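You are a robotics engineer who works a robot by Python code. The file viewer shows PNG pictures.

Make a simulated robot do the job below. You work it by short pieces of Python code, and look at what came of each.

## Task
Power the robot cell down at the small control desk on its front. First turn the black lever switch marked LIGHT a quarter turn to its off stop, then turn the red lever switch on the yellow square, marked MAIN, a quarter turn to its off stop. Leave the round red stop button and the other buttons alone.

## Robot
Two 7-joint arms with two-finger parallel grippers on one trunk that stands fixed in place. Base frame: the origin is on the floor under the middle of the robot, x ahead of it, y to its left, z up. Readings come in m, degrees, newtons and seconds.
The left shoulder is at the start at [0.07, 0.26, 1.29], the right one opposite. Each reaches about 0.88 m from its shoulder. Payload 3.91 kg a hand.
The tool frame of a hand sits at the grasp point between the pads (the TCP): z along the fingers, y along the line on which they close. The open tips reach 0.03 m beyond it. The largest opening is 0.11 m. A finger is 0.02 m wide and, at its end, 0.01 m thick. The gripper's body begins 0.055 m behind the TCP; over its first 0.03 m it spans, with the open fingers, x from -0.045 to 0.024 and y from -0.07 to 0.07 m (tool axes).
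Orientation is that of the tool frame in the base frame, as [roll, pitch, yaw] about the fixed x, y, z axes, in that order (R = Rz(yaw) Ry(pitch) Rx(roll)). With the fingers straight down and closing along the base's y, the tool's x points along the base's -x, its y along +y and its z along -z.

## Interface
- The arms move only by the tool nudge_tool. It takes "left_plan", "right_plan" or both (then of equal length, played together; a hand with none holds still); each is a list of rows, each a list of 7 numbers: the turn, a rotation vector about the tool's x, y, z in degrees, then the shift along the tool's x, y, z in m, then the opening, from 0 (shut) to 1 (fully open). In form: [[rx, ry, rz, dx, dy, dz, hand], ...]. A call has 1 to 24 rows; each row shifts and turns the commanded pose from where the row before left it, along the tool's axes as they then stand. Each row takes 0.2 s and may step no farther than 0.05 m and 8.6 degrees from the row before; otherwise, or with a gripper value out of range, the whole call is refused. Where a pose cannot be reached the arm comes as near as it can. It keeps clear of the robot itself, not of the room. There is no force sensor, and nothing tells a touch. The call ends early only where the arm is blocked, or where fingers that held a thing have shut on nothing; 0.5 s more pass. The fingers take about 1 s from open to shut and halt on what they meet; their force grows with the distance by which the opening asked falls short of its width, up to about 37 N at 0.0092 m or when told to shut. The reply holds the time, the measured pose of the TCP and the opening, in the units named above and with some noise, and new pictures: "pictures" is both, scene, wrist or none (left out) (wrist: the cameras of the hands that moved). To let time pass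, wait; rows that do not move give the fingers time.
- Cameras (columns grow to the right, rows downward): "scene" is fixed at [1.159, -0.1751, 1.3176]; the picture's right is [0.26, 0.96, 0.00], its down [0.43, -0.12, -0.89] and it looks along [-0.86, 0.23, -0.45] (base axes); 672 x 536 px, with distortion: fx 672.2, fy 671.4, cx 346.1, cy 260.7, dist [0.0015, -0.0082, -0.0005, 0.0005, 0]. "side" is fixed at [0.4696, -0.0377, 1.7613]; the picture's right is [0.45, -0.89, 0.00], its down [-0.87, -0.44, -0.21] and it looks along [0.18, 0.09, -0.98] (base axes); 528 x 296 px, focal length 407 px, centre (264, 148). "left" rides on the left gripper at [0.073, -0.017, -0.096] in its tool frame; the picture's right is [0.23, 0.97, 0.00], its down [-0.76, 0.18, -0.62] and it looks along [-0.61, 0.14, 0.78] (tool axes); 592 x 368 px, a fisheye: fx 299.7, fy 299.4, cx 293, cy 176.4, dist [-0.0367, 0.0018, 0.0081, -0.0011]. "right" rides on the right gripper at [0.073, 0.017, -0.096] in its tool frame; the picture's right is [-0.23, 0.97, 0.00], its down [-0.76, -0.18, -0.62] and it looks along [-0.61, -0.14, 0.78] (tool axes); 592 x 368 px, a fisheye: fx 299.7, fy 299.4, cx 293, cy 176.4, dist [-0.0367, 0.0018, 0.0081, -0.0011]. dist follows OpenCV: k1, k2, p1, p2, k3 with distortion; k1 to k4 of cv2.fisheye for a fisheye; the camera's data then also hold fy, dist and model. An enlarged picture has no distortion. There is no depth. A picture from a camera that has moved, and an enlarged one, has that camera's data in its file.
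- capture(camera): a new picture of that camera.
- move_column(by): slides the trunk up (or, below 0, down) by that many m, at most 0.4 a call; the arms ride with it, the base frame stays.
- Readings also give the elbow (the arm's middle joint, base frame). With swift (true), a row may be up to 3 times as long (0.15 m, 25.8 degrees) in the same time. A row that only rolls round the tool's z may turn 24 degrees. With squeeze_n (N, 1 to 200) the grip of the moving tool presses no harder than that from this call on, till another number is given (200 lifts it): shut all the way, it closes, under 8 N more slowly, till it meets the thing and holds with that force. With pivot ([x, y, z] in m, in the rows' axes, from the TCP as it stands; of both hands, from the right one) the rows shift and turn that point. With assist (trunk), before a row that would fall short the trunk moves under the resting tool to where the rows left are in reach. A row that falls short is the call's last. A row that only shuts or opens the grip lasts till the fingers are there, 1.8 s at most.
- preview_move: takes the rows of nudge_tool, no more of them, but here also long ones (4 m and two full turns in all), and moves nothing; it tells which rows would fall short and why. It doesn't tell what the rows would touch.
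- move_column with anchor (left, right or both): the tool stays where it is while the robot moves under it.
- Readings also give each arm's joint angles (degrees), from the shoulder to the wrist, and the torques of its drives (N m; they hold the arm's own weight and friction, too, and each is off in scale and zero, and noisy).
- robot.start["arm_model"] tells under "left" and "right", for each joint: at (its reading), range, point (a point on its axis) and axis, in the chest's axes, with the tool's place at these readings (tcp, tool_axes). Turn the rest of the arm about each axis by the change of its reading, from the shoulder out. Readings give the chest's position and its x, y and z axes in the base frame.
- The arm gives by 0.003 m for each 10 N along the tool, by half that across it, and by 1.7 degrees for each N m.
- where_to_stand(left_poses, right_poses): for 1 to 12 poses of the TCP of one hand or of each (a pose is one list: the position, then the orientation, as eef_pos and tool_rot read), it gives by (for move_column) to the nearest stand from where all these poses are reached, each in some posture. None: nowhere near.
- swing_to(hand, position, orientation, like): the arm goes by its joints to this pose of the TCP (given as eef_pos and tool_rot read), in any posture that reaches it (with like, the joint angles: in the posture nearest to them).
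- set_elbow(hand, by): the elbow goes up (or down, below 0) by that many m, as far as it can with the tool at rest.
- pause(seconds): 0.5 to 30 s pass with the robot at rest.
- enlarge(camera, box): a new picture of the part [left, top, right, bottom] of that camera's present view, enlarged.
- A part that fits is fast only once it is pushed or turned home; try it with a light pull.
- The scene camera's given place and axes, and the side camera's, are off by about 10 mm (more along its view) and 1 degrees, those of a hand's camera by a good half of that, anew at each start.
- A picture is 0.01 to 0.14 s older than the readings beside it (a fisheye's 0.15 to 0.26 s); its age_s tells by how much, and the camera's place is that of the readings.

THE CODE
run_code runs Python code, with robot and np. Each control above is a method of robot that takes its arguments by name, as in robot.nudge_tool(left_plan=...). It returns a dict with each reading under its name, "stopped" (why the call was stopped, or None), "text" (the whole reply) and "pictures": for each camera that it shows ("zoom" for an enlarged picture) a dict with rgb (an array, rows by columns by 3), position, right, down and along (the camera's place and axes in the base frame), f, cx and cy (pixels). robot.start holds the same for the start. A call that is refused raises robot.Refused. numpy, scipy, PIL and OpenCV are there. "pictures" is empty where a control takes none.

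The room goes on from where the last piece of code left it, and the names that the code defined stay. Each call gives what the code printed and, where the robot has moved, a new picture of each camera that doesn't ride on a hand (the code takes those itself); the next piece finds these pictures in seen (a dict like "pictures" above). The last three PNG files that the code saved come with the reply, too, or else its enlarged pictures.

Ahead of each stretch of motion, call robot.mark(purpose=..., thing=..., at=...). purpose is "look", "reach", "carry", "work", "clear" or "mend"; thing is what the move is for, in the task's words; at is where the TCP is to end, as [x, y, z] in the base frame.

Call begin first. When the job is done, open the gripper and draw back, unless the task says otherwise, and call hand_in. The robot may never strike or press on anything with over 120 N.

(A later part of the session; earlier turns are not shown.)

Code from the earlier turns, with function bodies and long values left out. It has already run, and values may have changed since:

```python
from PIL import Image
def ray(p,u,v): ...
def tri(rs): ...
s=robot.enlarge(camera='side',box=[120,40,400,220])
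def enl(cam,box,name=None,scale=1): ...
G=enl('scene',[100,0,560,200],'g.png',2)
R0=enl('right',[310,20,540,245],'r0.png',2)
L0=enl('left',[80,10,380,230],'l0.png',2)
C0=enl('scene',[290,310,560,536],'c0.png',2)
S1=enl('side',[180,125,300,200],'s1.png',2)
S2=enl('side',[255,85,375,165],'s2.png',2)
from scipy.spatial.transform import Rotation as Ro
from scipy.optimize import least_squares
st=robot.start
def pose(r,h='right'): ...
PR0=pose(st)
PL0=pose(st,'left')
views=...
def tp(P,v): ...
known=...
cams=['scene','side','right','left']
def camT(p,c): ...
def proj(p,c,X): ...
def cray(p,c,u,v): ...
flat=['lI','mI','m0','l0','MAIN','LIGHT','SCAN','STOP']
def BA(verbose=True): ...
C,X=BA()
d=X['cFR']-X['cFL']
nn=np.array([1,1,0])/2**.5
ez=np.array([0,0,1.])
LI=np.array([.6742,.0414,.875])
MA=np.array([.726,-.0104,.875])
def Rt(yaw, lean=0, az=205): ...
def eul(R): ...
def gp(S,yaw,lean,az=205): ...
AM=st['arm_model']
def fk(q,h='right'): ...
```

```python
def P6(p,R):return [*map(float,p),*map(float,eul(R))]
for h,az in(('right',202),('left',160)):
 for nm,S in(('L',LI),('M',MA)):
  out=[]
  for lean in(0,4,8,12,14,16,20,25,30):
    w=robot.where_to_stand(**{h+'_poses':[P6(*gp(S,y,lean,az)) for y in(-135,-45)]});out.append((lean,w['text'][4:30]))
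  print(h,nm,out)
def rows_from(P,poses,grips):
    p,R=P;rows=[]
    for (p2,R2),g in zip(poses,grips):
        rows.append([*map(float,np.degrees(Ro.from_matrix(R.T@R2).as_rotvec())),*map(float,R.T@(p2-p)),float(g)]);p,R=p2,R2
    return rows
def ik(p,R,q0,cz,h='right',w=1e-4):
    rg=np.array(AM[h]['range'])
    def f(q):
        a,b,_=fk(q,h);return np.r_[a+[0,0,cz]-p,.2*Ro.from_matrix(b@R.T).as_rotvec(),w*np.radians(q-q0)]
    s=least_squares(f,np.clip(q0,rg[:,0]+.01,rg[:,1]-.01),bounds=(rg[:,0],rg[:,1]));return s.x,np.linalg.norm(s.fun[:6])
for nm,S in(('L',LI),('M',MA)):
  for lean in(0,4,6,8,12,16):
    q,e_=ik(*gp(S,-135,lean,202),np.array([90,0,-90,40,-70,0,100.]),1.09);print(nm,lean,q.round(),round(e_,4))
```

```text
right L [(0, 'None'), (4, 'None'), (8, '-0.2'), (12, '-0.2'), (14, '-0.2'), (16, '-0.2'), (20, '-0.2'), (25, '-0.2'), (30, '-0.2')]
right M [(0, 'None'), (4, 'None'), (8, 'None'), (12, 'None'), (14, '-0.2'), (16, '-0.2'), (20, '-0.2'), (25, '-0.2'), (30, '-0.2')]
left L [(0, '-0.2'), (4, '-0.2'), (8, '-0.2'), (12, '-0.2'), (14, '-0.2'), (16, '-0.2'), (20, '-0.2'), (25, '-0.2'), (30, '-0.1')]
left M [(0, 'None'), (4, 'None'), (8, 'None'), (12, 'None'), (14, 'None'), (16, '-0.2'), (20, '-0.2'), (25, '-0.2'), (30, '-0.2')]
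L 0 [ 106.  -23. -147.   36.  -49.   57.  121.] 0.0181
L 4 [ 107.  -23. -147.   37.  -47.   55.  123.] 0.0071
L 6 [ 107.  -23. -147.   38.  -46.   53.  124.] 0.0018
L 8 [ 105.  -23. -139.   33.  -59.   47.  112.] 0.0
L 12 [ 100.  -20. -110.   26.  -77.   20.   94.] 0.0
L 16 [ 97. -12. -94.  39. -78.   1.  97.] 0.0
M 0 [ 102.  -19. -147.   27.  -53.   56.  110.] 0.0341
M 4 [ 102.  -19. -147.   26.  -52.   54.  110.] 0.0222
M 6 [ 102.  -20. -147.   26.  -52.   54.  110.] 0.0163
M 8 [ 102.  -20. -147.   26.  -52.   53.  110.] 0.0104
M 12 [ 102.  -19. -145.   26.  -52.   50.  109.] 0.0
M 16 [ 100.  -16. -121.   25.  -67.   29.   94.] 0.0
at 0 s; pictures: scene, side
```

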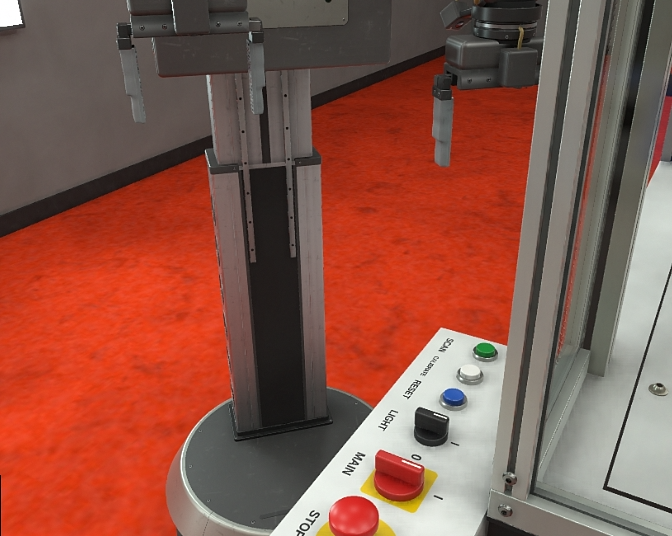

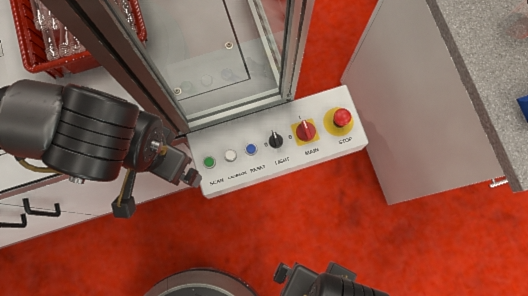

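```python
rng=np.random.default_rng(0)
for h,az in(('right',202),('left',158)):
 for nm,S in(('L',LI),('M',MA)):
  for lean in(0,4,6,8,12):
    q,e_=ik(*gp(S,-135,lean,az),np.array([75,-20,0,30,0,-90,0.]),1.09,h)
    q2,e2_=ik(*gp(S,-135,lean,az),np.array([75,-20,0,30,0,90,0.]),1.09,h)
    print(h,nm,lean,q.round(),round(e_,4),q2.round(),round(e2_,4))
# preview at equivalent height
def path_in(S,lean,dz,n=14,az=202):
    p1,R1=gp(S,-135,lean,az);p1=p1+ez*dz
    return [(PR0[0]+(p1-PR0[0])*t,Rt(180-315*t,lean*t,az)) for t in np.arange(1,n+1)/n]
for S,lean in((LI,0),(LI,6),(MA,8),(MA,12),(MA,15)):
    ps=path_in(S,lean,.2);print(lean,robot.preview_move(right_plan=rows_from(PR0,ps,[.4]*len(ps)))['text'])
```

```text
right L 0 [ 81. -23.   3.  15. -38. -99.  15.] 0.0 [  88.  -17. -147.    2.   84.  115. -122.] 0.0822
right L 4 [  76.  -23.    5.   26.  -50. -104.   24.] 0.0 [  89.  -17. -147.    2.   84.  115. -122.] 0.0852
right L 6 [  77.  -22.    5.   25.  -58. -102.   32.] 0.0 [ 87. -23. 147.   2. -84. 115.  73.] 0.1626
right L 8 [  74.  -23.    7.   30.  -61. -104.   34.] 0.0 [ 87. -23. 147.   2. -84. 115.  73.] 0.1643
right L 12 [  60.  -23.  -16.   58.    4. -109.  -21.] 0.0 [ 87. -23. 147.   2. -84. 115.  73.] 0.1686
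right M 0 [ 84. -21.  -2.  10.  -0. -93. -24.] 0.0083 [ 88. -23. 147.   2. -84. 115.  72.] 0.1291
right M 4 [ 80. -20.  -2.  20. -10. -96. -15.] 0.0 [ 88. -23. 147.   2. -84. 115.  73.] 0.1309
right M 6 [ 75. -19.  -3.  29. -13. -99. -13.] 0.0 [ 88. -23. 147.   2. -84. 115.  73.] 0.1323
right M 8 [  72.  -19.   -3.   35.  -14. -101.  -13.] 0.0 [ 88. -23. 147.   2. -84. 115.  73.] 0.1341
right M 12 [  67.  -19.   -4.   45.  -15. -102.  -12.] 0.0 [ 89. -23. 147.   2. -84. 115.  73.] 0.1386
left L 0 [  79.  -23.  -25.   19.   70. -112.    3.] 0.0 [  87.  -11. -147.    2.   84.  115.  -39.] 0.0571
left L 4 [  79.  -23.  -28.   19.   82. -113.   -7.] 0.0 [  88.  -11. -147.    2.   84.  115.  -39.] 0.0618
left L 6 [  77.  -22.  -31.   22.   84. -115.   -8.] 0.0029 [  88.  -11. -147.    2.   84.  115.  -39.] 0.0651
left L 8 [  58.  -17.  -10.   64.    0. -115.   65.] 0.0088 [  88.  -11. -147.    2.   84.  115.  -40.] 0.0689
left L 12 [  55.  -17.  -11.   70.    0. -115.   65.] 0.0032 [  88.  -11. -147.    2.   84.  115.  -40.] 0.0778
left M 0 [ 84. -22.  -2.  10.  -0. -92.  67.] 0.0137 [  89.  -13. -147.    2.   84.  115.  -36.] 0.1115
left M 4 [ 84. -22.  -2.  10.   0. -90.  67.] 0.0029 [  89.  -13. -147.    2.   84.  115.  -36.] 0.1127
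left M 6 [ 79. -23.  -5.  20.   9. -94.  59.] 0.0 [  89.  -13. -147.    2.   84.  115.  -37.] 0.1139
left M 8 [ 75. -23.  -8.  28.  15. -97.  55.] 0.0 [  89.  -13. -147.    2.   84.  115.  -37.] 0.1156
left M 12 [ 70. -23. -12.  37.  26. -98.  46.] 0.0 [  90.  -13. -147.    2.   84.  115.  -37.] 0.1199
0 right hand would fall short: row 13, 14 (row 13: joint 2, 3 at its end (1 is at the shoulder); short by 0.008 m and 7.0 degrees; another posture of the arm reaches the last pose; with assist the robot looks for a place from which the rows are in reach)
6 every row is in reach
8 right hand would fall short: row 14 (row 14: joint 3 at its end (1 is at the shoulder); short by 0.018 m and 15.0 degrees; another posture of the arm reaches the last pose; with assist the robot looks for a place from which the rows are in reach)
12 every row is in reach
15 every row is in reach
at 0 s; pictures: scene, side
```

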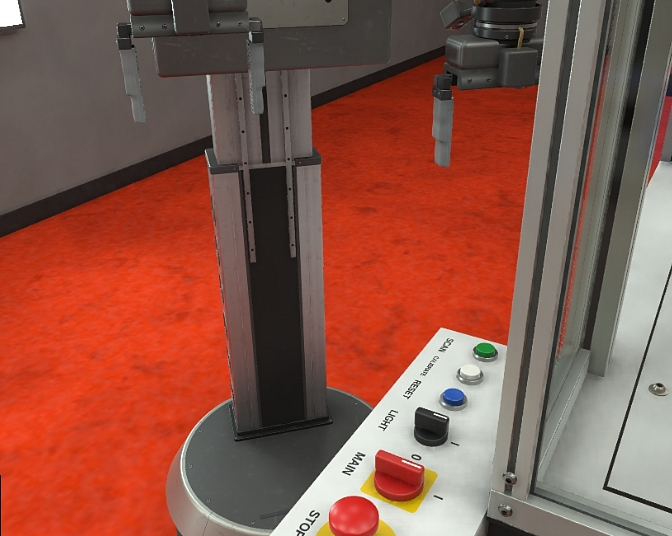

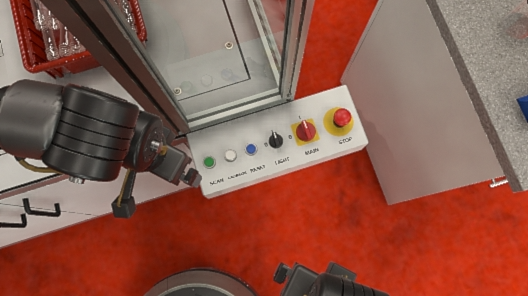

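```python
for nm,S,lean in(('L',LI,2),('M',MA,5),('M',MA,8)):
    print(nm,lean,[(y,robot.where_to_stand(right_poses=[P6(*gp(S,y,lean,202))])['text'][4:30]) for y in(-160,-135,-90,-45,0)])
def path_in2(S,lean,dz,yaw,n=14,az=202):
    p1,R1=gp(S,yaw,lean,az);p1=p1+ez*dz
    return [(PR0[0]+(p1-PR0[0])*t,Rt(180+(yaw-180)*t,lean*t,az)) for t in np.arange(1,n+1)/n]
for nm,S,lean,dz in(('L',LI,0,.17),('L',LI,0,.2),('M',MA,3,.2),('M',MA,4,.2),('M',MA,5,.17),('M',MA,6,.15)):
  for yaw in(-135,-45):
    ps=path_in2(S,lean,dz,yaw);print(nm,lean,dz,yaw,robot.preview_move(right_plan=rows_from(PR0,ps,[.4]*len(ps)))['text'][30:])
```

```text
L 2 [(-160, 'None'), (-135, 'None'), (-90, 'None'), (-45, 'None'), (0, 'None')]
M 5 [(-160, 'None'), (-135, 'None'), (-90, 'None'), (-45, 'None'), (0, 'None')]
M 8 [(-160, 'None'), (-135, 'None'), (-90, 'None'), (-45, 'None'), (0, 'None')]
L 0 0.17 -135 ow 13, 14 (row 13: joint 2, 3 at its end (1 is at the shoulder); short by 0.006 m and 4.0 degrees; another posture of the arm reaches the last pose; with assist the robot looks for a place from which the rows are in reach)
L 0 0.17 -45 ow 13, 14 (row 13: joint 2, 3 at its end (1 is at the shoulder); short by 0.007 m and 4.0 degrees; another posture of the arm reaches the last pose; with assist the robot looks for a place from which the rows are in reach)
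L 0 0.2 -135 ow 13, 14 (row 13: joint 2, 3 at its end (1 is at the shoulder); short by 0.008 m and 7.0 degrees; another posture of the arm reaches the last pose; with assist the robot looks for a place from which the rows are in reach)
L 0 0.2 -45 ow 13, 14 (row 13: joint 2, 3 at its end (1 is at the shoulder); short by 0.008 m and 5.0 degrees; another posture of the arm reaches the last pose; with assist the robot looks for a place from which the rows are in reach)
M 3 0.2 -135 ow 13, 14 (row 13: joint 3 at its end (1 is at the shoulder); short by 0.023 m and 21.0 degrees; another posture of the arm reaches the last pose; with assist the robot looks for a place from which the rows are in reach)
M 3 0.2 -45 ow 13, 14 (row 13: joint 3 at its end (1 is at the shoulder); short by 0.023 m and 15.0 degrees; another posture of the arm reaches the last pose; with assist the robot looks for a place from which the rows are in reach)
M 4 0.2 -135 ow 13, 14 (row 13: joint 3 at its end (1 is at the shoulder); short by 0.017 m and 15.0 degrees; another posture of the arm reaches the last pose; with assist the robot looks for a place from which the rows are in reach)
M 4 0.2 -45 ow 13, 14 (row 13: joint 3 at its end (1 is at the shoulder); short by 0.017 m and 11.0 degrees; another posture of the arm reaches the last pose; with assist the robot looks for a place from which the rows are in reach)
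M 5 0.17 -135 ow 13, 14 (row 13: joint 3 at its end (1 is at the shoulder); short by 0.011 m and 10.0 degrees; another posture of the arm reaches the last pose; with assist the robot looks for a place from which the rows are in reach)
M 5 0.17 -45 ow 13, 14 (row 13: joint 3 at its end (1 is at the shoulder); short by 0.011 m and 7.0 degrees; another posture of the arm reaches the last pose; with assist the robot looks for a place from which the rows are in reach)
M 6 0.15 -135 ow 13, 14 (row 13: joint 3 at its end (1 is at the shoulder); short by 0.005 m and 4.0 degrees; another posture of the arm reaches the last pose; with assist the robot looks for a place from which the rows are in reach)
M 6 0.15 -45 ow 13, 14 (row 13: joint 3 at its end (1 is at the shoulder); short by 0.005 m and 3.0 degrees; another posture of the arm reaches the last pose; with assist the robot looks for a place from which the rows are in reach)
at 0 s; pictures: scene, side
```

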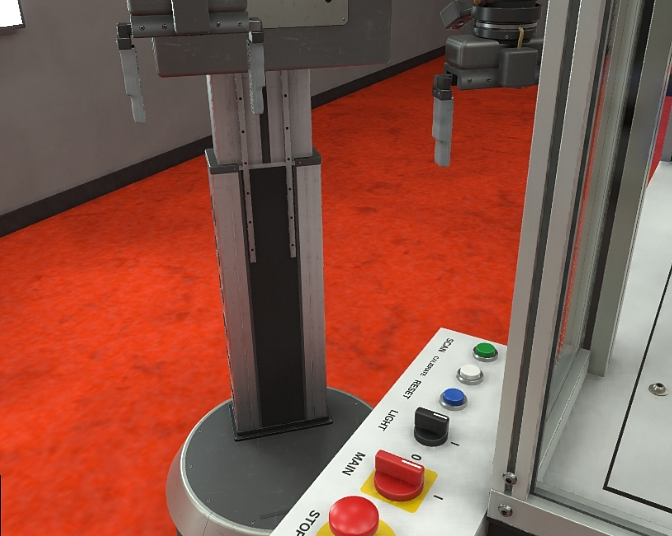

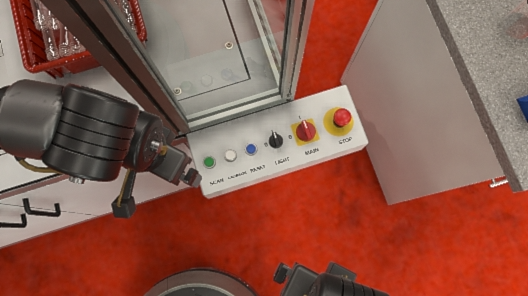

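```python
qd=np.array([70,-20,0,35,-20,-95,0.])
for cz in(1.12,1.14,1.16):
  for nm,S,lean in(('L',LI,0),('L',LI,2),('L',LI,4),('M',MA,4),('M',MA,5),('M',MA,6),('M',MA,7)):
    q,e_=ik(*gp(S,-135,lean,205),qd,cz);print(cz,nm,lean,q.round(),round(e_,4))
q0=np.array(AM['right']['at'])
ph=np.array([.650,.017,1.11]);Rh=Rt(-135,4,215)
qh,e_=ik(ph,Rh,qd,1.29);print(qh.round(),e_)
body=np.array([[x,y,z] for x in(-.01,.01) for y in(-.07,.07) for z in(.03,-.06)]+[[.1,.02,-.1],[-.045,0,-.07]])
for t in np.linspace(0,1,11):
    p,R,P=fk(q0+(qh-q0)*t);p=p+[0,0,1.29];Bd=p+body@R.T
    print(round(t,1),p.round(3),R[:,2].round(2),'n max',(Bd@nn).max().round(3),'ymax',Bd[:,1].max().round(3),'elbow',(P[3]+[0,0,1.29]).round(2))
```

```text
1.12 L 0 [ 77. -23.  -0.  19. -35. -99.  12.] 0.0
1.12 L 2 [ 77. -22.   0.  19. -44. -97.  20.] 0.0
1.12 L 4 [  71.  -23.    2.   31.  -43. -103.   18.] 0.0
1.12 M 4 [ 79. -19.  -3.  16. -12. -92. -14.] 0.0
1.12 M 5 [ 76. -19.  -3.  21. -17. -93.  -9.] 0.0
1.12 M 6 [ 74. -18.  -3.  25. -20. -95.  -7.] 0.0
1.12 M 7 [ 73. -18.  -2.  29. -22. -96.  -6.] 0.0
1.14 L 0 [ 74. -23.  -2.  21. -31. -98.   9.] 0.0
1.14 L 2 [  70.  -23.   -2.   29.  -33. -101.   10.] 0.0
1.14 L 4 [  67.  -23.   -2.   35.  -36. -102.   11.] 0.0
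1.14 M 4 [ 78. -20.  -4.  14.  -8. -88. -18.] 0.0
1.14 M 5 [ 76. -19.  -4.  19. -15. -91. -11.] 0.0
1.14 M 6 [ 73. -18.  -4.  24. -19. -92.  -8.] 0.0
1.14 M 7 [ 72. -18.  -4.  27. -21. -93.  -6.] 0.0
1.16 L 0 [ 72. -23.  -4.  22. -27. -96.   5.] 0.0
1.16 L 2 [ 67. -23.  -5.  31. -26. -99.   4.] 0.0
1.16 L 4 [ 69. -22.  -3.  28. -42. -96.  18.] 0.0
1.16 M 4 [ 78. -20.  -4.  10.  -0. -85. -24.] 0.0009
1.16 M 5 [ 75. -19.  -5.  16. -12. -87. -13.] 0.0
1.16 M 6 [ 73. -18.  -5.  21. -17. -89.  -9.] 0.0
1.16 M 7 [ 71. -18.  -5.  25. -20. -90.  -7.] 0.0
[  81.  -21.   21.   17.  -81. -113.   52.] 4.423405092474353e-07
0.0 [ 0.435 -0.138  1.155] [ 0.  0. -1.] n max 0.267 ymax -0.068 elbow [ 0.39 -0.37  1.47]
0.1 [ 0.503 -0.043  1.211] [ 0.26  0.24 -0.93] n max 0.4 ymax 0.029 elbow [ 0.4  -0.34  1.46]
0.2 [0.554 0.029 1.287] [ 0.46  0.43 -0.77] n max 0.486 ymax 0.082 elbow [ 0.41 -0.31  1.44]
0.3 [0.598 0.067 1.365] [ 0.62  0.53 -0.58] n max 0.528 ymax 0.1 elbow [ 0.42 -0.29  1.42]
0.4 [0.642 0.07  1.424] [ 0.73  0.53 -0.43] n max 0.535 ymax 0.138 elbow [ 0.43 -0.26  1.41]
0.5 [0.685 0.049 1.448] [ 0.81  0.44 -0.39] n max 0.574 ymax 0.125 elbow [ 0.44 -0.24  1.39]
0.6 [0.723 0.019 1.428] [ 0.83  0.33 -0.46] n max 0.59 ymax 0.087 elbow [ 0.44 -0.22  1.36]
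0.7 [ 0.745 -0.005  1.368] [ 0.76  0.23 -0.61] n max 0.591 ymax 0.036 elbow [ 0.44 -0.19  1.34]
0.8 [ 0.742 -0.014  1.283] [ 0.59  0.15 -0.79] n max 0.573 ymax 0.019 elbow [ 0.44 -0.17  1.32]
0.9 [ 0.709 -0.006  1.191] [ 0.34  0.1  -0.94] n max 0.535 ymax 0.038 elbow [ 0.43 -0.15  1.29]
1.0 [0.65  0.017 1.11 ] [ 0.06  0.04 -1.  ] n max 0.512 ymax 0.075 elbow [ 0.43 -0.13  1.27]
at 0 s; pictures: none, as the robot has not moved
```

```python
def swing_eval(q1,cz=1.29):
    pa=fk(q0)[0];pb=fk(q1)[0];dev=0;nm=0;ym=-1;zl=9
    for t in np.linspace(0,1,15):
        p,R,P=fk(q0+(q1-q0)*t);u=np.clip((p-pa)@(pb-pa)/((pb-pa)@(pb-pa)),0,1)
        dev=max(dev,np.linalg.norm(p-pa-u*(pb-pa)));Bd=p+body@R.T;nm=max(nm,(Bd@nn).max());ym=max(ym,Bd[:,1].max());zl=min(zl,p[2]+cz)
    return np.round([dev,nm,ym,zl],3)
for p in([.56,-.06,1.10],[.60,-.03,1.10],[.60,-.03,1.0],[.56,-.06,.98],[.62,-.01,.96]):
  for lean in(5,15,25,35):
    for like in([50,-20,0,70,-20,-95,0.],[60,-15,-30,70,-40,-70,0.]):
      q,e_=ik(np.array(p),Rt(-135,lean,210),np.array(like),1.29,w=1e-3);print(p,lean,q.round(),round(e_,4),swing_eval(q))
```

```text
[0.56, -0.06, 1.1] 5 [  37.  -14.  -17.  100.    0. -115.  -23.] 0.0879 [0.349 0.549 0.244 1.06 ]
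[0.56, -0.06, 1.1] 5 [  37.  -14.  -17.  100.    0. -115.  -23.] 0.0879 [0.349 0.549 0.244 1.06 ]
[0.56, -0.06, 1.1] 15 [  35.  -15.  -16.  106.   -0. -115.  -24.] 0.0606 [0.349 0.53  0.243 1.073]
[0.56, -0.06, 1.1] 15 [  35.  -15.  -16.  106.   -0. -115.  -24.] 0.0606 [0.349 0.53  0.243 1.073]
[0.56, -0.06, 1.1] 25 [  33.  -15.  -15.  111.   -0. -115.  -25.] 0.0329 [0.351 0.512 0.243 1.085]
[0.56, -0.06, 1.1] 25 [  33.  -15.  -15.  111.   -0. -115.  -25.] 0.0329 [0.351 0.512 0.243 1.085]
[0.56, -0.06, 1.1] 35 [  32.  -17.  -12.  116.   -0. -115.  -27.] 0.0049 [0.357 0.5   0.243 1.098]
[0.56, -0.06, 1.1] 35 [  32.  -17.  -12.  116.   -0. -115.  -27.] 0.0049 [0.357 0.5   0.243 1.098]
[0.6, -0.03, 1.1] 5 [  48.  -18.  -15.   82.    0. -115.  -22.] 0.0628 [0.355 0.592 0.251 1.073]
[0.6, -0.03, 1.1] 5 [  48.  -18.  -15.   82.    0. -115.  -22.] 0.0628 [0.355 0.592 0.251 1.073]
[0.6, -0.03, 1.1] 15 [  43.  -17.  -15.   92.   -0. -115.  -22.] 0.0382 [0.349 0.568 0.252 1.084]
[0.6, -0.03, 1.1] 15 [  43.  -17.  -15.   92.   -0. -115.  -22.] 0.0382 [0.349 0.568 0.252 1.084]
[0.6, -0.03, 1.1] 25 [  40.  -18.  -14.   99.   -0. -115.  -23.] 0.012 [0.349 0.549 0.252 1.095]
[0.6, -0.03, 1.1] 25 [  40.  -18.  -14.   99.   -0. -115.  -23.] 0.012 [0.349 0.549 0.252 1.095]
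[0.6, -0.03, 1.1] 35 [  36.  -23.   -5.  105.  -17. -111.  -18.] 0.0 [0.36  0.527 0.256 1.1  ]
[0.6, -0.03, 1.1] 35 [  36.  -23.   -5.  105.  -17. -111.  -18.] 0.0 [0.36  0.527 0.256 1.1  ]
[0.6, -0.03, 1.0] 5 [  41.  -16.  -17.   79.   -0. -115.  -22.] 0.0157 [0.364 0.601 0.244 0.992]
[0.6, -0.03, 1.0] 5 [  65.  -20.   19.   29.  -84. -115.   49.] 0.0381 [0.354 0.596 0.141 0.99 ]
[0.6, -0.03, 1.0] 15 [  37.  -21.   -4.   87.  -27. -114.   -8.] 0.0 [0.359 0.581 0.246 1.   ]
[0.6, -0.03, 1.0] 15 [  37.  -21.   -3.   87.  -28. -114.   -7.] 0.0 [0.359 0.58  0.245 1.   ]
[0.6, -0.03, 1.0] 25 [  32.  -21.   -4.   94.  -28. -106.   -8.] 0.0 [0.354 0.564 0.247 1.   ]
[0.6, -0.03, 1.0] 25 [  32.  -21.   -2.   94.  -31. -106.   -7.] 0.0 [0.353 0.563 0.247 1.   ]
[0.6, -0.03, 1.0] 35 [ 27. -20.  -3. 100. -30. -97.  -9.] 0.0 [0.348 0.548 0.245 1.   ]
[0.6, -0.03, 1.0] 35 [ 27. -21.  -1. 100. -35. -97.  -6.] 0.0 [0.347 0.548 0.243 1.   ]
[0.56, -0.06, 0.98] 5 [  32.  -13.  -18.   92.   -0. -115.  -23.] 0.0293 [0.35  0.57  0.237 0.965]
[0.56, -0.06, 0.98] 5 [  32.  -13.  -18.   92.   -0. -115.  -23.] 0.0293 [0.35  0.57  0.237 0.965]
[0.56, -0.06, 0.98] 15 [  29.  -13.  -17.   99.   -0. -115.  -24.] 0.0031 [0.349 0.553 0.238 0.978]
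[0.56, -0.06, 0.98] 15 [  29.  -13.  -17.   99.   -0. -115.  -24.] 0.0031 [0.349 0.553 0.238 0.978]
[0.56, -0.06, 0.98] 25 [  24.  -21.   -1.  104.  -29. -109.  -14.] 0.0 [0.354 0.535 0.243 0.98 ]
[0.56, -0.06, 0.98] 25 [  24.  -21.   -1.  104.  -30. -109.  -13.] 0.0 [0.354 0.535 0.243 0.98 ]
[0.56, -0.06, 0.98] 35 [ 19. -22.   1. 109. -31. -99. -16.] 0.0 [0.354 0.516 0.241 0.98 ]
[0.56, -0.06, 0.98] 35 [ 19. -22.   2. 109. -33. -99. -14.] 0.0 [0.354 0.516 0.241 0.98 ]
[0.62, -0.01, 0.96] 5 [  44.  -20.   -7.   67.  -25. -110.   -3.] 0.0 [0.362 0.621 0.237 0.96 ]
[0.62, -0.01, 0.96] 5 [  44.  -20.   -5.   66.  -29. -110.   -1.] 0.0 [0.36  0.621 0.235 0.96 ]
[0.62, -0.01, 0.96] 15 [  38.  -19.   -8.   77.  -27. -104.   -3.] 0.0 [0.349 0.606 0.242 0.96 ]
[0.62, -0.01, 0.96] 15 [  38.  -19.   -6.   76.  -32. -104.    0.] 0.0 [0.346 0.606 0.24  0.96 ]
[0.62, -0.01, 0.96] 25 [ 33. -17.  -9.  85. -28. -97.  -3.] 0.0 [0.337 0.589 0.243 0.96 ]
[0.62, -0.01, 0.96] 25 [ 33. -18.  -6.  84. -35. -97.   2.] 0.0 [0.332 0.588 0.238 0.96 ]
[0.62, -0.01, 0.96] 35 [ 28. -15. -10.  91. -28. -87.  -3.] 0.0 [0.325 0.575 0.241 0.96 ]
[0.62, -0.01, 0.96] 35 [ 29. -14.  -9.  90. -38. -87.   6.] 0.0 [0.311 0.574 0.234 0.96 ]
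at 0 s; pictures: none, as the robot has not moved
```

```python
def Rv(yaw,lv):
    return Rt(yaw,np.hypot(*lv),np.degrees(np.arctan2(lv[1],lv[0])))
def lvec(l,az):return l*np.array([np.cos(np.radians(az)),np.sin(np.radians(az))])
DZ=.15
def way(lam,az,tp_=.65,n=20,P0=PR0,dz=DZ):
    pH,RH=gp(LI,-135,6,205);pH=pH+ez*(dz+.045)
    ps=[]
    for t in np.arange(1,n+1)/n:
        b=np.sin(np.pi/2*t/tp_)**2 if t<tp_ else np.cos(np.pi/2*(t-tp_)/(1-tp_))
        u=1-(1-t)**1.5
        ps.append((P0[0]+(pH-P0[0])*u,Rv(180-315*min(1,t/.8),lvec(lam,az)*b+lvec(6,205)*t)))
    return ps
def up(P,dz):return(P[0]+ez*dz,P[1])
for lam in(0,10,20,30,40):
  for az in(115,150,190):
    ps=way(lam,az)+[up(gp(LI,-135,2,205),DZ),up(gp(LI,-45,2,205),DZ),up(gp(LI,-45,4,205),DZ+.035),up(gp(MA,-135,5,205),DZ)]
    print(lam,az,robot.preview_move(right_plan=rows_from(PR0,ps,[.4]*len(ps)))['text'][:170])
```

```text
0 115 right hand would fall short: row 21, 22, 23, 24 (row 21: joint 2, 3 at its end (1 is at the shoulder); short by 0.043 m and 4.0 degrees; another posture of the arm reache
0 150 right hand would fall short: row 21, 22, 23, 24 (row 21: joint 2, 3 at its end (1 is at the shoulder); short by 0.043 m and 4.0 degrees; another posture of the arm reache
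0 190 right hand would fall short: row 21, 22, 23, 24 (row 21: joint 2, 3 at its end (1 is at the shoulder); short by 0.043 m and 4.0 degrees; another posture of the arm reache
10 115 right hand would fall short: row 17, 18, 19, 21, 22, 23, 24 (row 17: the arm would meet the robot's body; short by 0.011 m and 2.0 degrees; another posture of the arm rea
10 150 right hand would fall short: row 21, 22, 23, 24 (row 21: joint 2, 3 at its end (1 is at the shoulder); short by 0.042 m and 4.0 degrees; another posture of the arm reache
10 190 right hand would fall short: row 21, 22, 23, 24 (row 21: joint 2, 3 at its end (1 is at the shoulder); short by 0.042 m and 4.0 degrees; another posture of the arm reache
20 115 right hand would fall short: row 14, 15, 16, 17, 18, 19, 20, 21, 22, 23, 24 (row 14: joint 2, 5 at its end (1 is at the shoulder); short by 0.007 m and 7.0 degrees; anoth
20 150 right hand would fall short: row 21, 22, 23, 24 (row 21: joint 2, 3 at its end (1 is at the shoulder); short by 0.043 m and 4.0 degrees; another posture of the arm reache
20 190 right hand would fall short: row 21, 22, 23, 24 (row 21: joint 2, 3 at its end (1 is at the shoulder); short by 0.043 m and 4.0 degrees; another posture of the arm reache
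30 115 right hand would fall short: row 12, 13, 14, 15, 16, 17, 18, 19, 20, 21, 22, 23, 24 (row 12: the arm would meet the other arm; short by 0.017 m and 22.0 degrees; another 
30 150 right hand would fall short: row 21, 22, 23, 24 (row 21: joint 2, 3 at its end (1 is at the shoulder); short by 0.042 m and 4.0 degrees; another posture of the arm reache
30 190 right hand would fall short: row 21, 22, 23, 24 (row 21: joint 2, 3 at its end (1 is at the shoulder); short by 0.042 m and 4.0 degrees; another posture of the arm reache
40 115 right hand would fall short: row 10, 11, 12, 13, 14, 15, 16, 17, 18, 19, 20, 21, 22, 23, 24 (row 10: the arm would meet the other arm; short by 0.013 m and 16.0 degrees; 
40 150 right hand would fall short: row 21, 22, 23, 24 (row 21: joint 2, 3 at its end (1 is at the shoulder); short by 0.041 m and 4.0 degrees; another posture of the arm reache
40 190 right hand would fall short: row 21, 22, 23, 24 (row 21: joint 2, 3 at its end (1 is at the shoulder); short by 0.042 m and 4.0 degrees; another posture of the arm reache
at 0 s; pictures: scene, side
```

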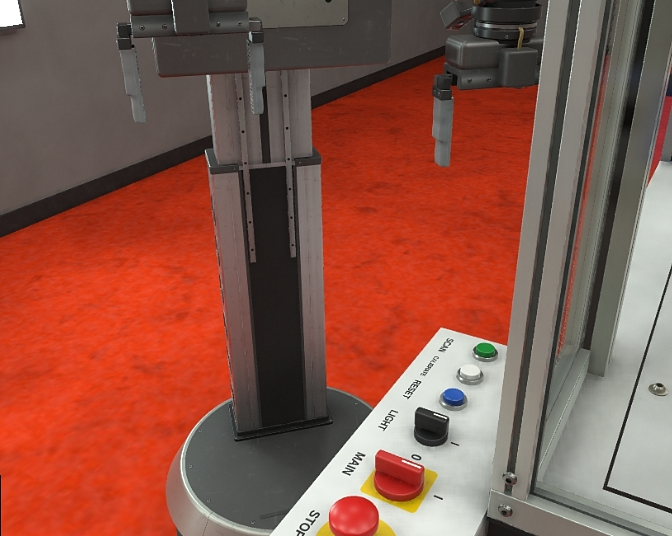

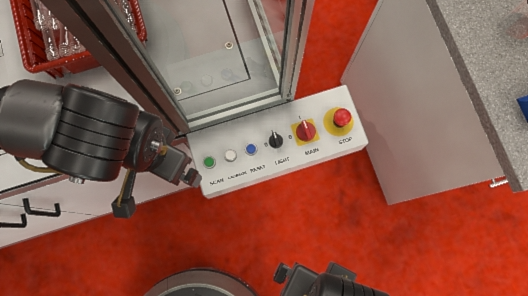

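```python
def grip_pose(S,turn,lean,az=205,depth=.012,back=0):
    # tool y is kept square to the lever; the tool axis meets the switch axis half way down the gripped part
    z=Rt(0,lean,az)[:,2];a=np.radians(-135+turn);u=np.array([np.cos(a),np.sin(a),0])
    y=np.cross(z,u);y/=np.linalg.norm(y);R=np.array([np.cross(y,z),y,z]).T
    return S-ez*depth/2-z*(.03-depth/2+back),R
for dz in(.12,.14,.16,.18,.2,.22):
  out=[]
  for nm,S,ls in(('L',LI,(5,6,7,8,9,10,11)),('M',MA,(11,12,13,14,15,16))):
    for lean in ls:
      ps=path_in(S,lean,dz,az=205)+[up(grip_pose(S,t,lean),dz) for t in(0,30,60,93)]
      tx=robot.preview_move(right_plan=rows_from(PR0,ps,[.4]*len(ps)))['text']
      if tx.startswith('every'):out.append((nm,lean,ik(*grip_pose(S,0,lean),np.array([100,-15,-120,35,-60,30,100.]),1.29-dz)[0].round().tolist()));break
  print(dz,out)
```

```text
0.12 [('L', 6, [98.0, -23.0, -147.0, 35.0, -45.0, 47.0, 123.0]), ('M', 12, [93.0, -19.0, -146.0, 23.0, -48.0, 45.0, 110.0])]
0.14 [('L', 6, [101.0, -23.0, -147.0, 36.0, -45.0, 48.0, 123.0]), ('M', 12, [95.0, -19.0, -144.0, 24.0, -50.0, 46.0, 109.0])]
0.16 [('L', 6, [103.0, -23.0, -147.0, 37.0, -46.0, 50.0, 123.0]), ('M', 11, [97.0, -20.0, -147.0, 24.0, -50.0, 50.0, 110.0])]
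0.18 [('L', 6, [105.0, -23.0, -147.0, 37.0, -46.0, 52.0, 123.0]), ('M', 11, [99.0, -20.0, -147.0, 24.0, -50.0, 51.0, 110.0])]
0.2 [('L', 6, [107.0, -23.0, -147.0, 38.0, -46.0, 54.0, 123.0]), ('M', 11, [102.0, -20.0, -147.0, 25.0, -51.0, 53.0, 110.0])]
0.22 [('L', 6, [109.0, -23.0, -147.0, 38.0, -47.0, 56.0, 123.0]), ('M', 12, [104.0, -19.0, -145.0, 26.0, -53.0, 53.0, 109.0])]
at 0 s; pictures: scene, side
```

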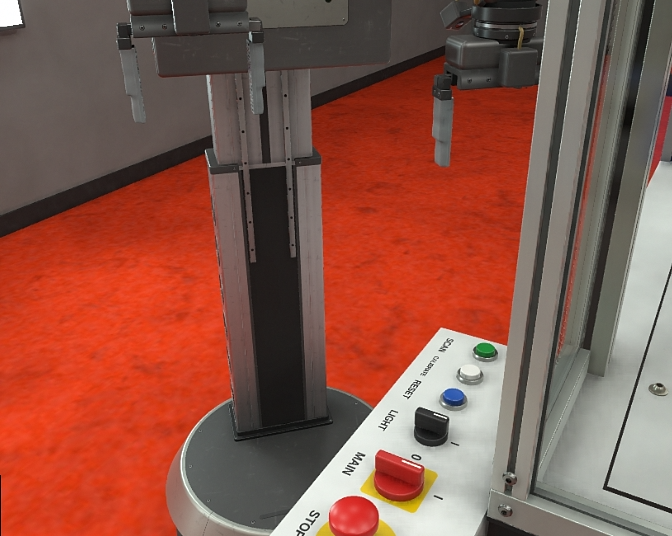

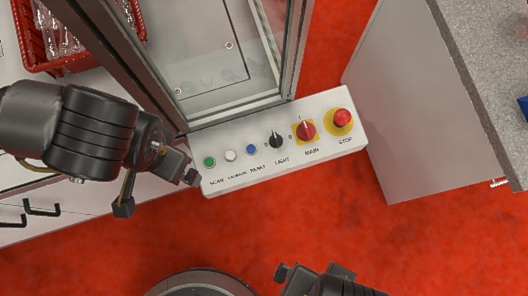

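```python
qo=np.array([100,-15,-120,35,-60,30,100.])
for az in(195,205,215,225,235,245,255):
  out=[]
  for nm,S in(('L',LI),('M',MA)):
    for lean in np.arange(4,20,.5):
        q,e_=ik(*grip_pose(S,0,lean,az),qo,1.14)
        if e_<1e-4:out.append((nm,float(lean),q.round().tolist()));break
  print(az,out)
```

```text
195 [('L', 7.5, [103.0, -23.0, -146.0, 38.0, -46.0, 46.0, 123.0]), ('M', 12.0, [97.0, -20.0, -146.0, 24.0, -51.0, 46.0, 109.0])]
205 [('L', 7.0, [101.0, -23.0, -144.0, 34.0, -50.0, 47.0, 119.0]), ('M', 11.5, [96.0, -19.0, -146.0, 24.0, -49.0, 48.0, 110.0])]
215 [('L', 6.5, [101.0, -23.0, -145.0, 33.0, -49.0, 49.0, 119.0]), ('M', 11.5, [96.0, -19.0, -146.0, 24.0, -48.0, 50.0, 111.0])]
225 [('L', 6.0, [101.0, -23.0, -147.0, 33.0, -46.0, 52.0, 121.0]), ('M', 12.0, [96.0, -18.0, -145.0, 24.0, -47.0, 51.0, 111.0])]
235 [('L', 6.5, [99.0, -23.0, -145.0, 30.0, -50.0, 52.0, 117.0]), ('M', 12.5, [96.0, -17.0, -146.0, 23.0, -45.0, 54.0, 112.0])]
245 [('L', 6.5, [99.0, -23.0, -146.0, 30.0, -48.0, 54.0, 119.0]), ('M', 13.5, [95.0, -16.0, -147.0, 22.0, -41.0, 57.0, 114.0])]
255 [('L', 7.0, [98.0, -23.0, -147.0, 28.0, -47.0, 56.0, 118.0]), ('M', 16.0, [95.0, -15.0, -146.0, 22.0, -39.0, 59.0, 116.0])]
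at 0 s; pictures: none, as the robot has not moved
```

```python
AZ=213
pH,RH=grip_pose(LI,0,8,AZ,back=.045)
robot.mark(purpose='reach',thing='black lever switch marked LIGHT',at=[float(v) for v in grip_pose(LI,0,8,AZ)[0]])
r=robot.move_column(by=-.15);print(r['text'])
P=pose(r);PR1=P
R1=enl('right',[330,90,560,290],'r1.png',2)
steps=[8,16,22]+[23]*9+[18,12]+[8,7.5,7,5.5,4]
print(sum(steps));n=len(steps);yaw=180-np.cumsum(steps)
ps=[];Rc=P[1]
for i in range(n):
    t=(i+1)/n;u=.5*t+.5*(3*t*t-2*t**3)
    p=P[0]+(pH-P[0])*np.array([u,u,u**2])
    if i<n-5: Rc=Rc@Ro.from_rotvec([0,0,np.radians(steps[i])]).as_matrix();Rk=Rc
    else:
        f=sum(steps[n-5:i+1])/sum(steps[n-5:]);Rk=Rc@Ro.from_rotvec(f*Ro.from_matrix(Rc.T@RH).as_rotvec()).as_matrix()
    ps.append((p,Rk))
rows=np.round(rows_from(P,ps,np.maximum(.33,1-np.arange(1,n+1)*.06)),6).tolist()
pv=robot.preview_move(right_plan=rows)['text'];print(pv)
if pv.startswith('every'):
    try:
        r=robot.nudge_tool(right_plan=rows,pictures='wrist');print(r['text']);CMD=ps[-1]
        Image.fromarray(r['pictures']['right']['rgb']).resize((1184,736)).save('r.png')
    except robot.Refused as ex:print('refused',ex)
print(pH,eul(RH))
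```

```text
t: 2.4
left_eef_pos: [0.4981, 0.1736, 0.9493]
left_tool_rot: [180.0, 0.0, -179.9]
left_gripper_width: 0.1099
left_joint angles: [105.8, 25.4, -98.9, 107.5, -83.7, 12.9, 171.9]
left_joint torques: [20.56, -0.02, 4.9, -0.28, 0.14, -0.13, 0.22]
left_elbow: [0.4145, 0.3953, 1.2341]
right_eef_pos: [0.4352, -0.1364, 1.0055]
right_tool_rot: [179.9, 0.0, -179.9]
right_gripper_width: 0.1099
right_joint angles: [120.8, 21.4, -104.8, 120.8, -72.4, 22.8, -170.8]
right_joint torques: [18.05, -0.58, 4.97, -1.1, 0.13, -0.03, -0.16]
right_elbow: [0.3858, -0.3702, 1.3199]
trunk travel left (down, up): [-0.65, 0.29]
chest position: [0.0009, 0.0006, 1.1398]
chest axes: [[1.0, 0.0, 0.0003], [0.0, 1.0, 0.0], [-0.0003, 0.0, 1.0]]
{'position': array([ 0.3622, -0.1202,  1.1   ]), 'right': array([0.2265, 0.974 , 0.0011]), 'down': array([ 0.7603, -0.1775,  0.6249]), 'along': array([ 0.6088, -0.1407, -0.7807]), 'f': 456.8, 'cx': -56.9, 'cy': 258.7, 'age_s': 0.175} (592, 592, 3)
315.0
every row is in reach
refused row 2 steps farther than a row can; nothing moved
[0.66614629 0.03616986 0.9373285 ] [-178.31057046    7.82071459 -134.77004756]
at 2 s; pictures: scene, side, r1.png
```

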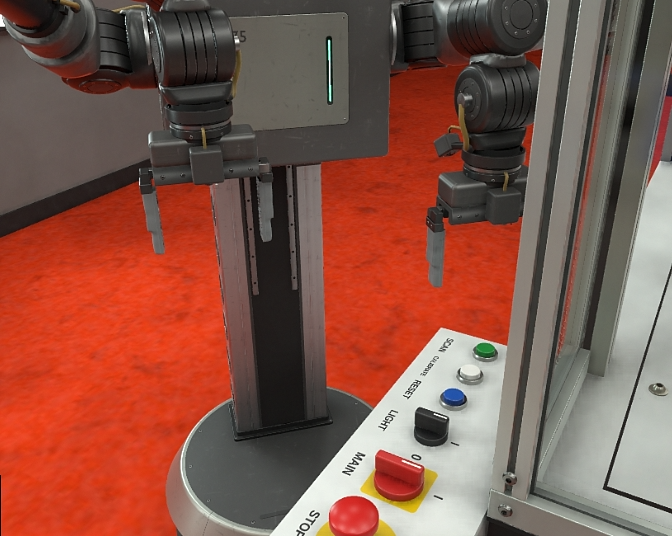

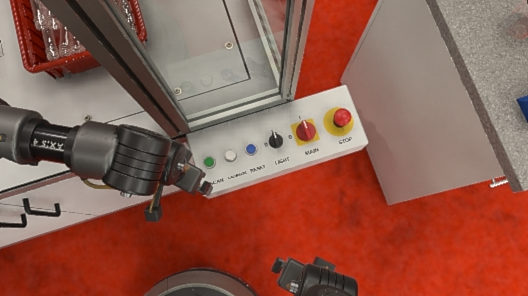

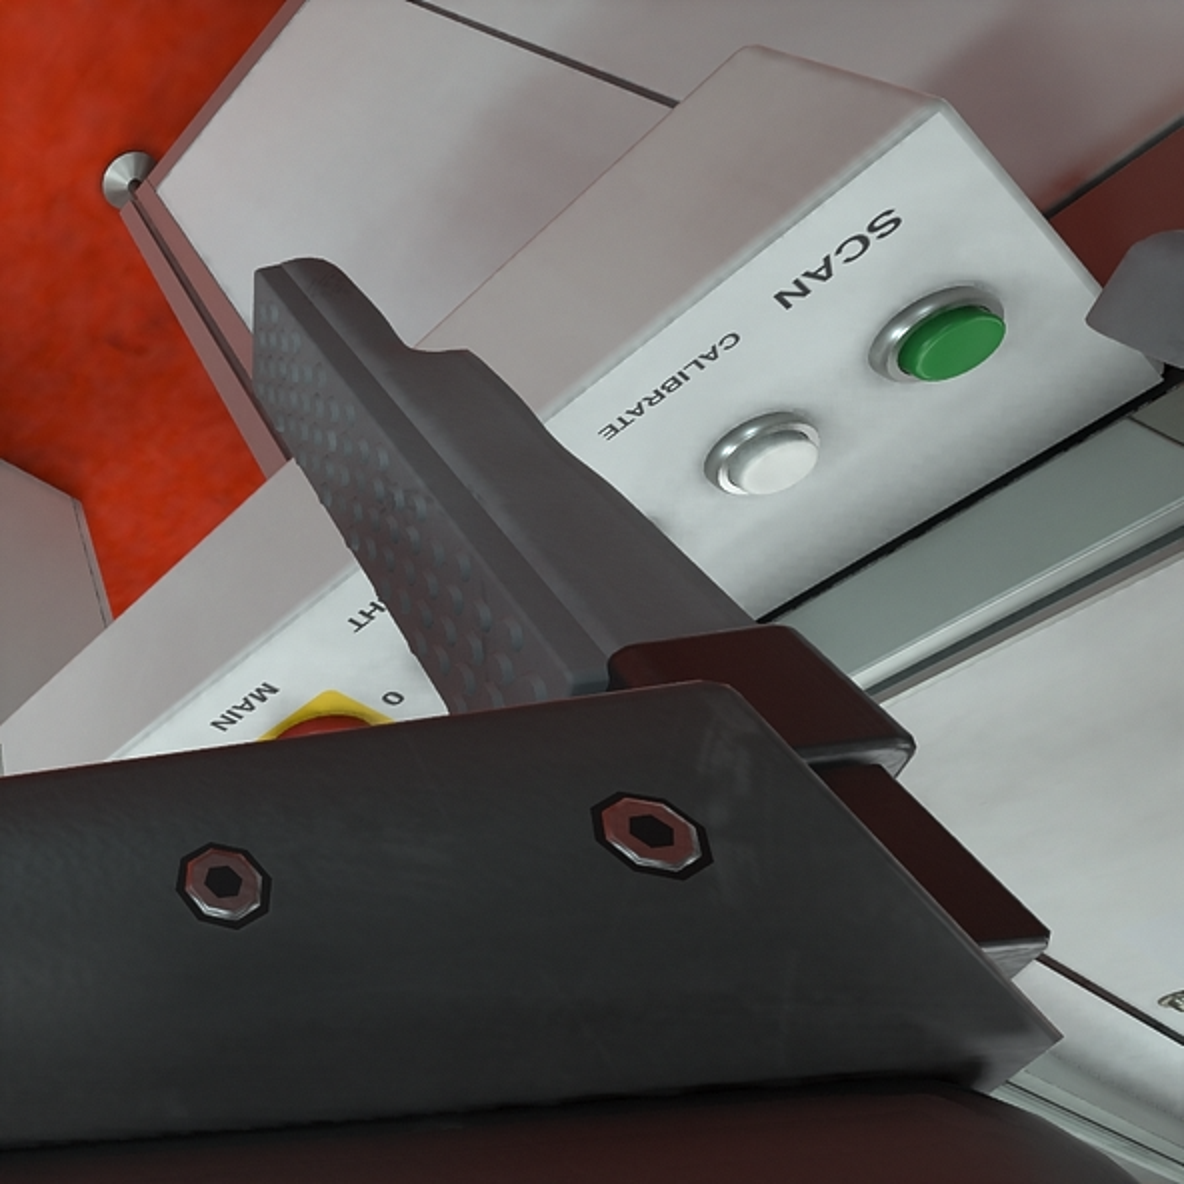

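```python
n=24;ps=[]
for i in range(n):
    t=(i+1)/n;u=.5*t+.5*(3*t*t-2*t**3)
    ps.append((P[0]+(pH-P[0])*np.array([u,u,u**2]),Rt(180-315*u,8*u**1.5,AZ)))
ps[-1]=(pH,RH)
rows=np.round(rows_from(P,ps,np.maximum(.33,1-np.arange(1,n+1)*.05)),6).tolist()
pv=robot.preview_move(right_plan=rows)['text'];print(pv,max(np.linalg.norm(x[:3]) for x in rows))
if pv.startswith('every'):
    r=robot.nudge_tool(right_plan=rows,pictures='wrist',swift=True);print(r['text']);CMD=ps[-1]
    Image.fromarray(r['pictures']['right']['rgb']).resize((1184,736)).save('r.png')
    PR2=pose(r)
    R2=enl('right',[160,10,440,230],'r2.png',2)
    C2=enl('scene',[340,320,520,500],'c2.png',2)
```

```text
every row is in reach 16.38967159408992
t: 7.6
left_eef_pos: [0.4991, 0.1733, 0.9475]
left_tool_rot: [180.0, 0.0, 180.0]
left_gripper_width: 0.1099
left_joint angles: [105.7, 25.3, -98.9, 107.6, -83.7, 12.9, 171.9]
left_joint torques: [20.82, 0.7, 5.25, -0.02, 0.15, -0.08, 0.19]
left_elbow: [0.4147, 0.3936, 1.231]
right_eef_pos: [0.6665, 0.0341, 0.9362]
right_tool_rot: [-178.2, 7.9, -135.0]
right_gripper_width: 0.0359
right_joint angles: [102.4, -21.0, -127.9, 29.8, -68.1, 39.3, 102.9]
right_joint torques: [25.2, 2.35, 1.36, -2.46, 0.13, 0.06, -0.18]
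right_elbow: [0.4117, -0.1017, 1.1976]
right joints allow a turn about the tool's z of: [70.0, -300.0]
trunk travel left (down, up): [-0.65, 0.29]
chest position: [0.0005, 0.0006, 1.1395]
chest axes: [[1.0, 0.0, -0.0002], [0.0, 1.0, -0.0005], [0.0002, 0.0005, 1.0]]
{'position': array([ 0.592 , -0.0113,  1.019 ]), 'right': array([-0.5281,  0.8492,  0.0038]), 'down': array([0.585 , 0.3606, 0.7266]), 'along': array([ 0.6155,  0.386 , -0.6871]), 'f': 503.8, 'cx': 277.8, 'cy': 423.5, 'age_s': 0.205} (592, 592, 3)
{'position': array([ 1.159 , -0.1751,  1.3176]), 'right': array([0.2625, 0.9649, 0.    ]), 'down': array([ 0.4332, -0.1179, -0.8935]), 'along': array([-0.8622,  0.2346, -0.449 ]), 'f': 2003.5, 'cx': 85.9, 'cy': -177.0, 'age_s': 0.089} (538, 672, 3)
at 8 s; pictures: scene, side, r.png, r2.png, c2.png
```

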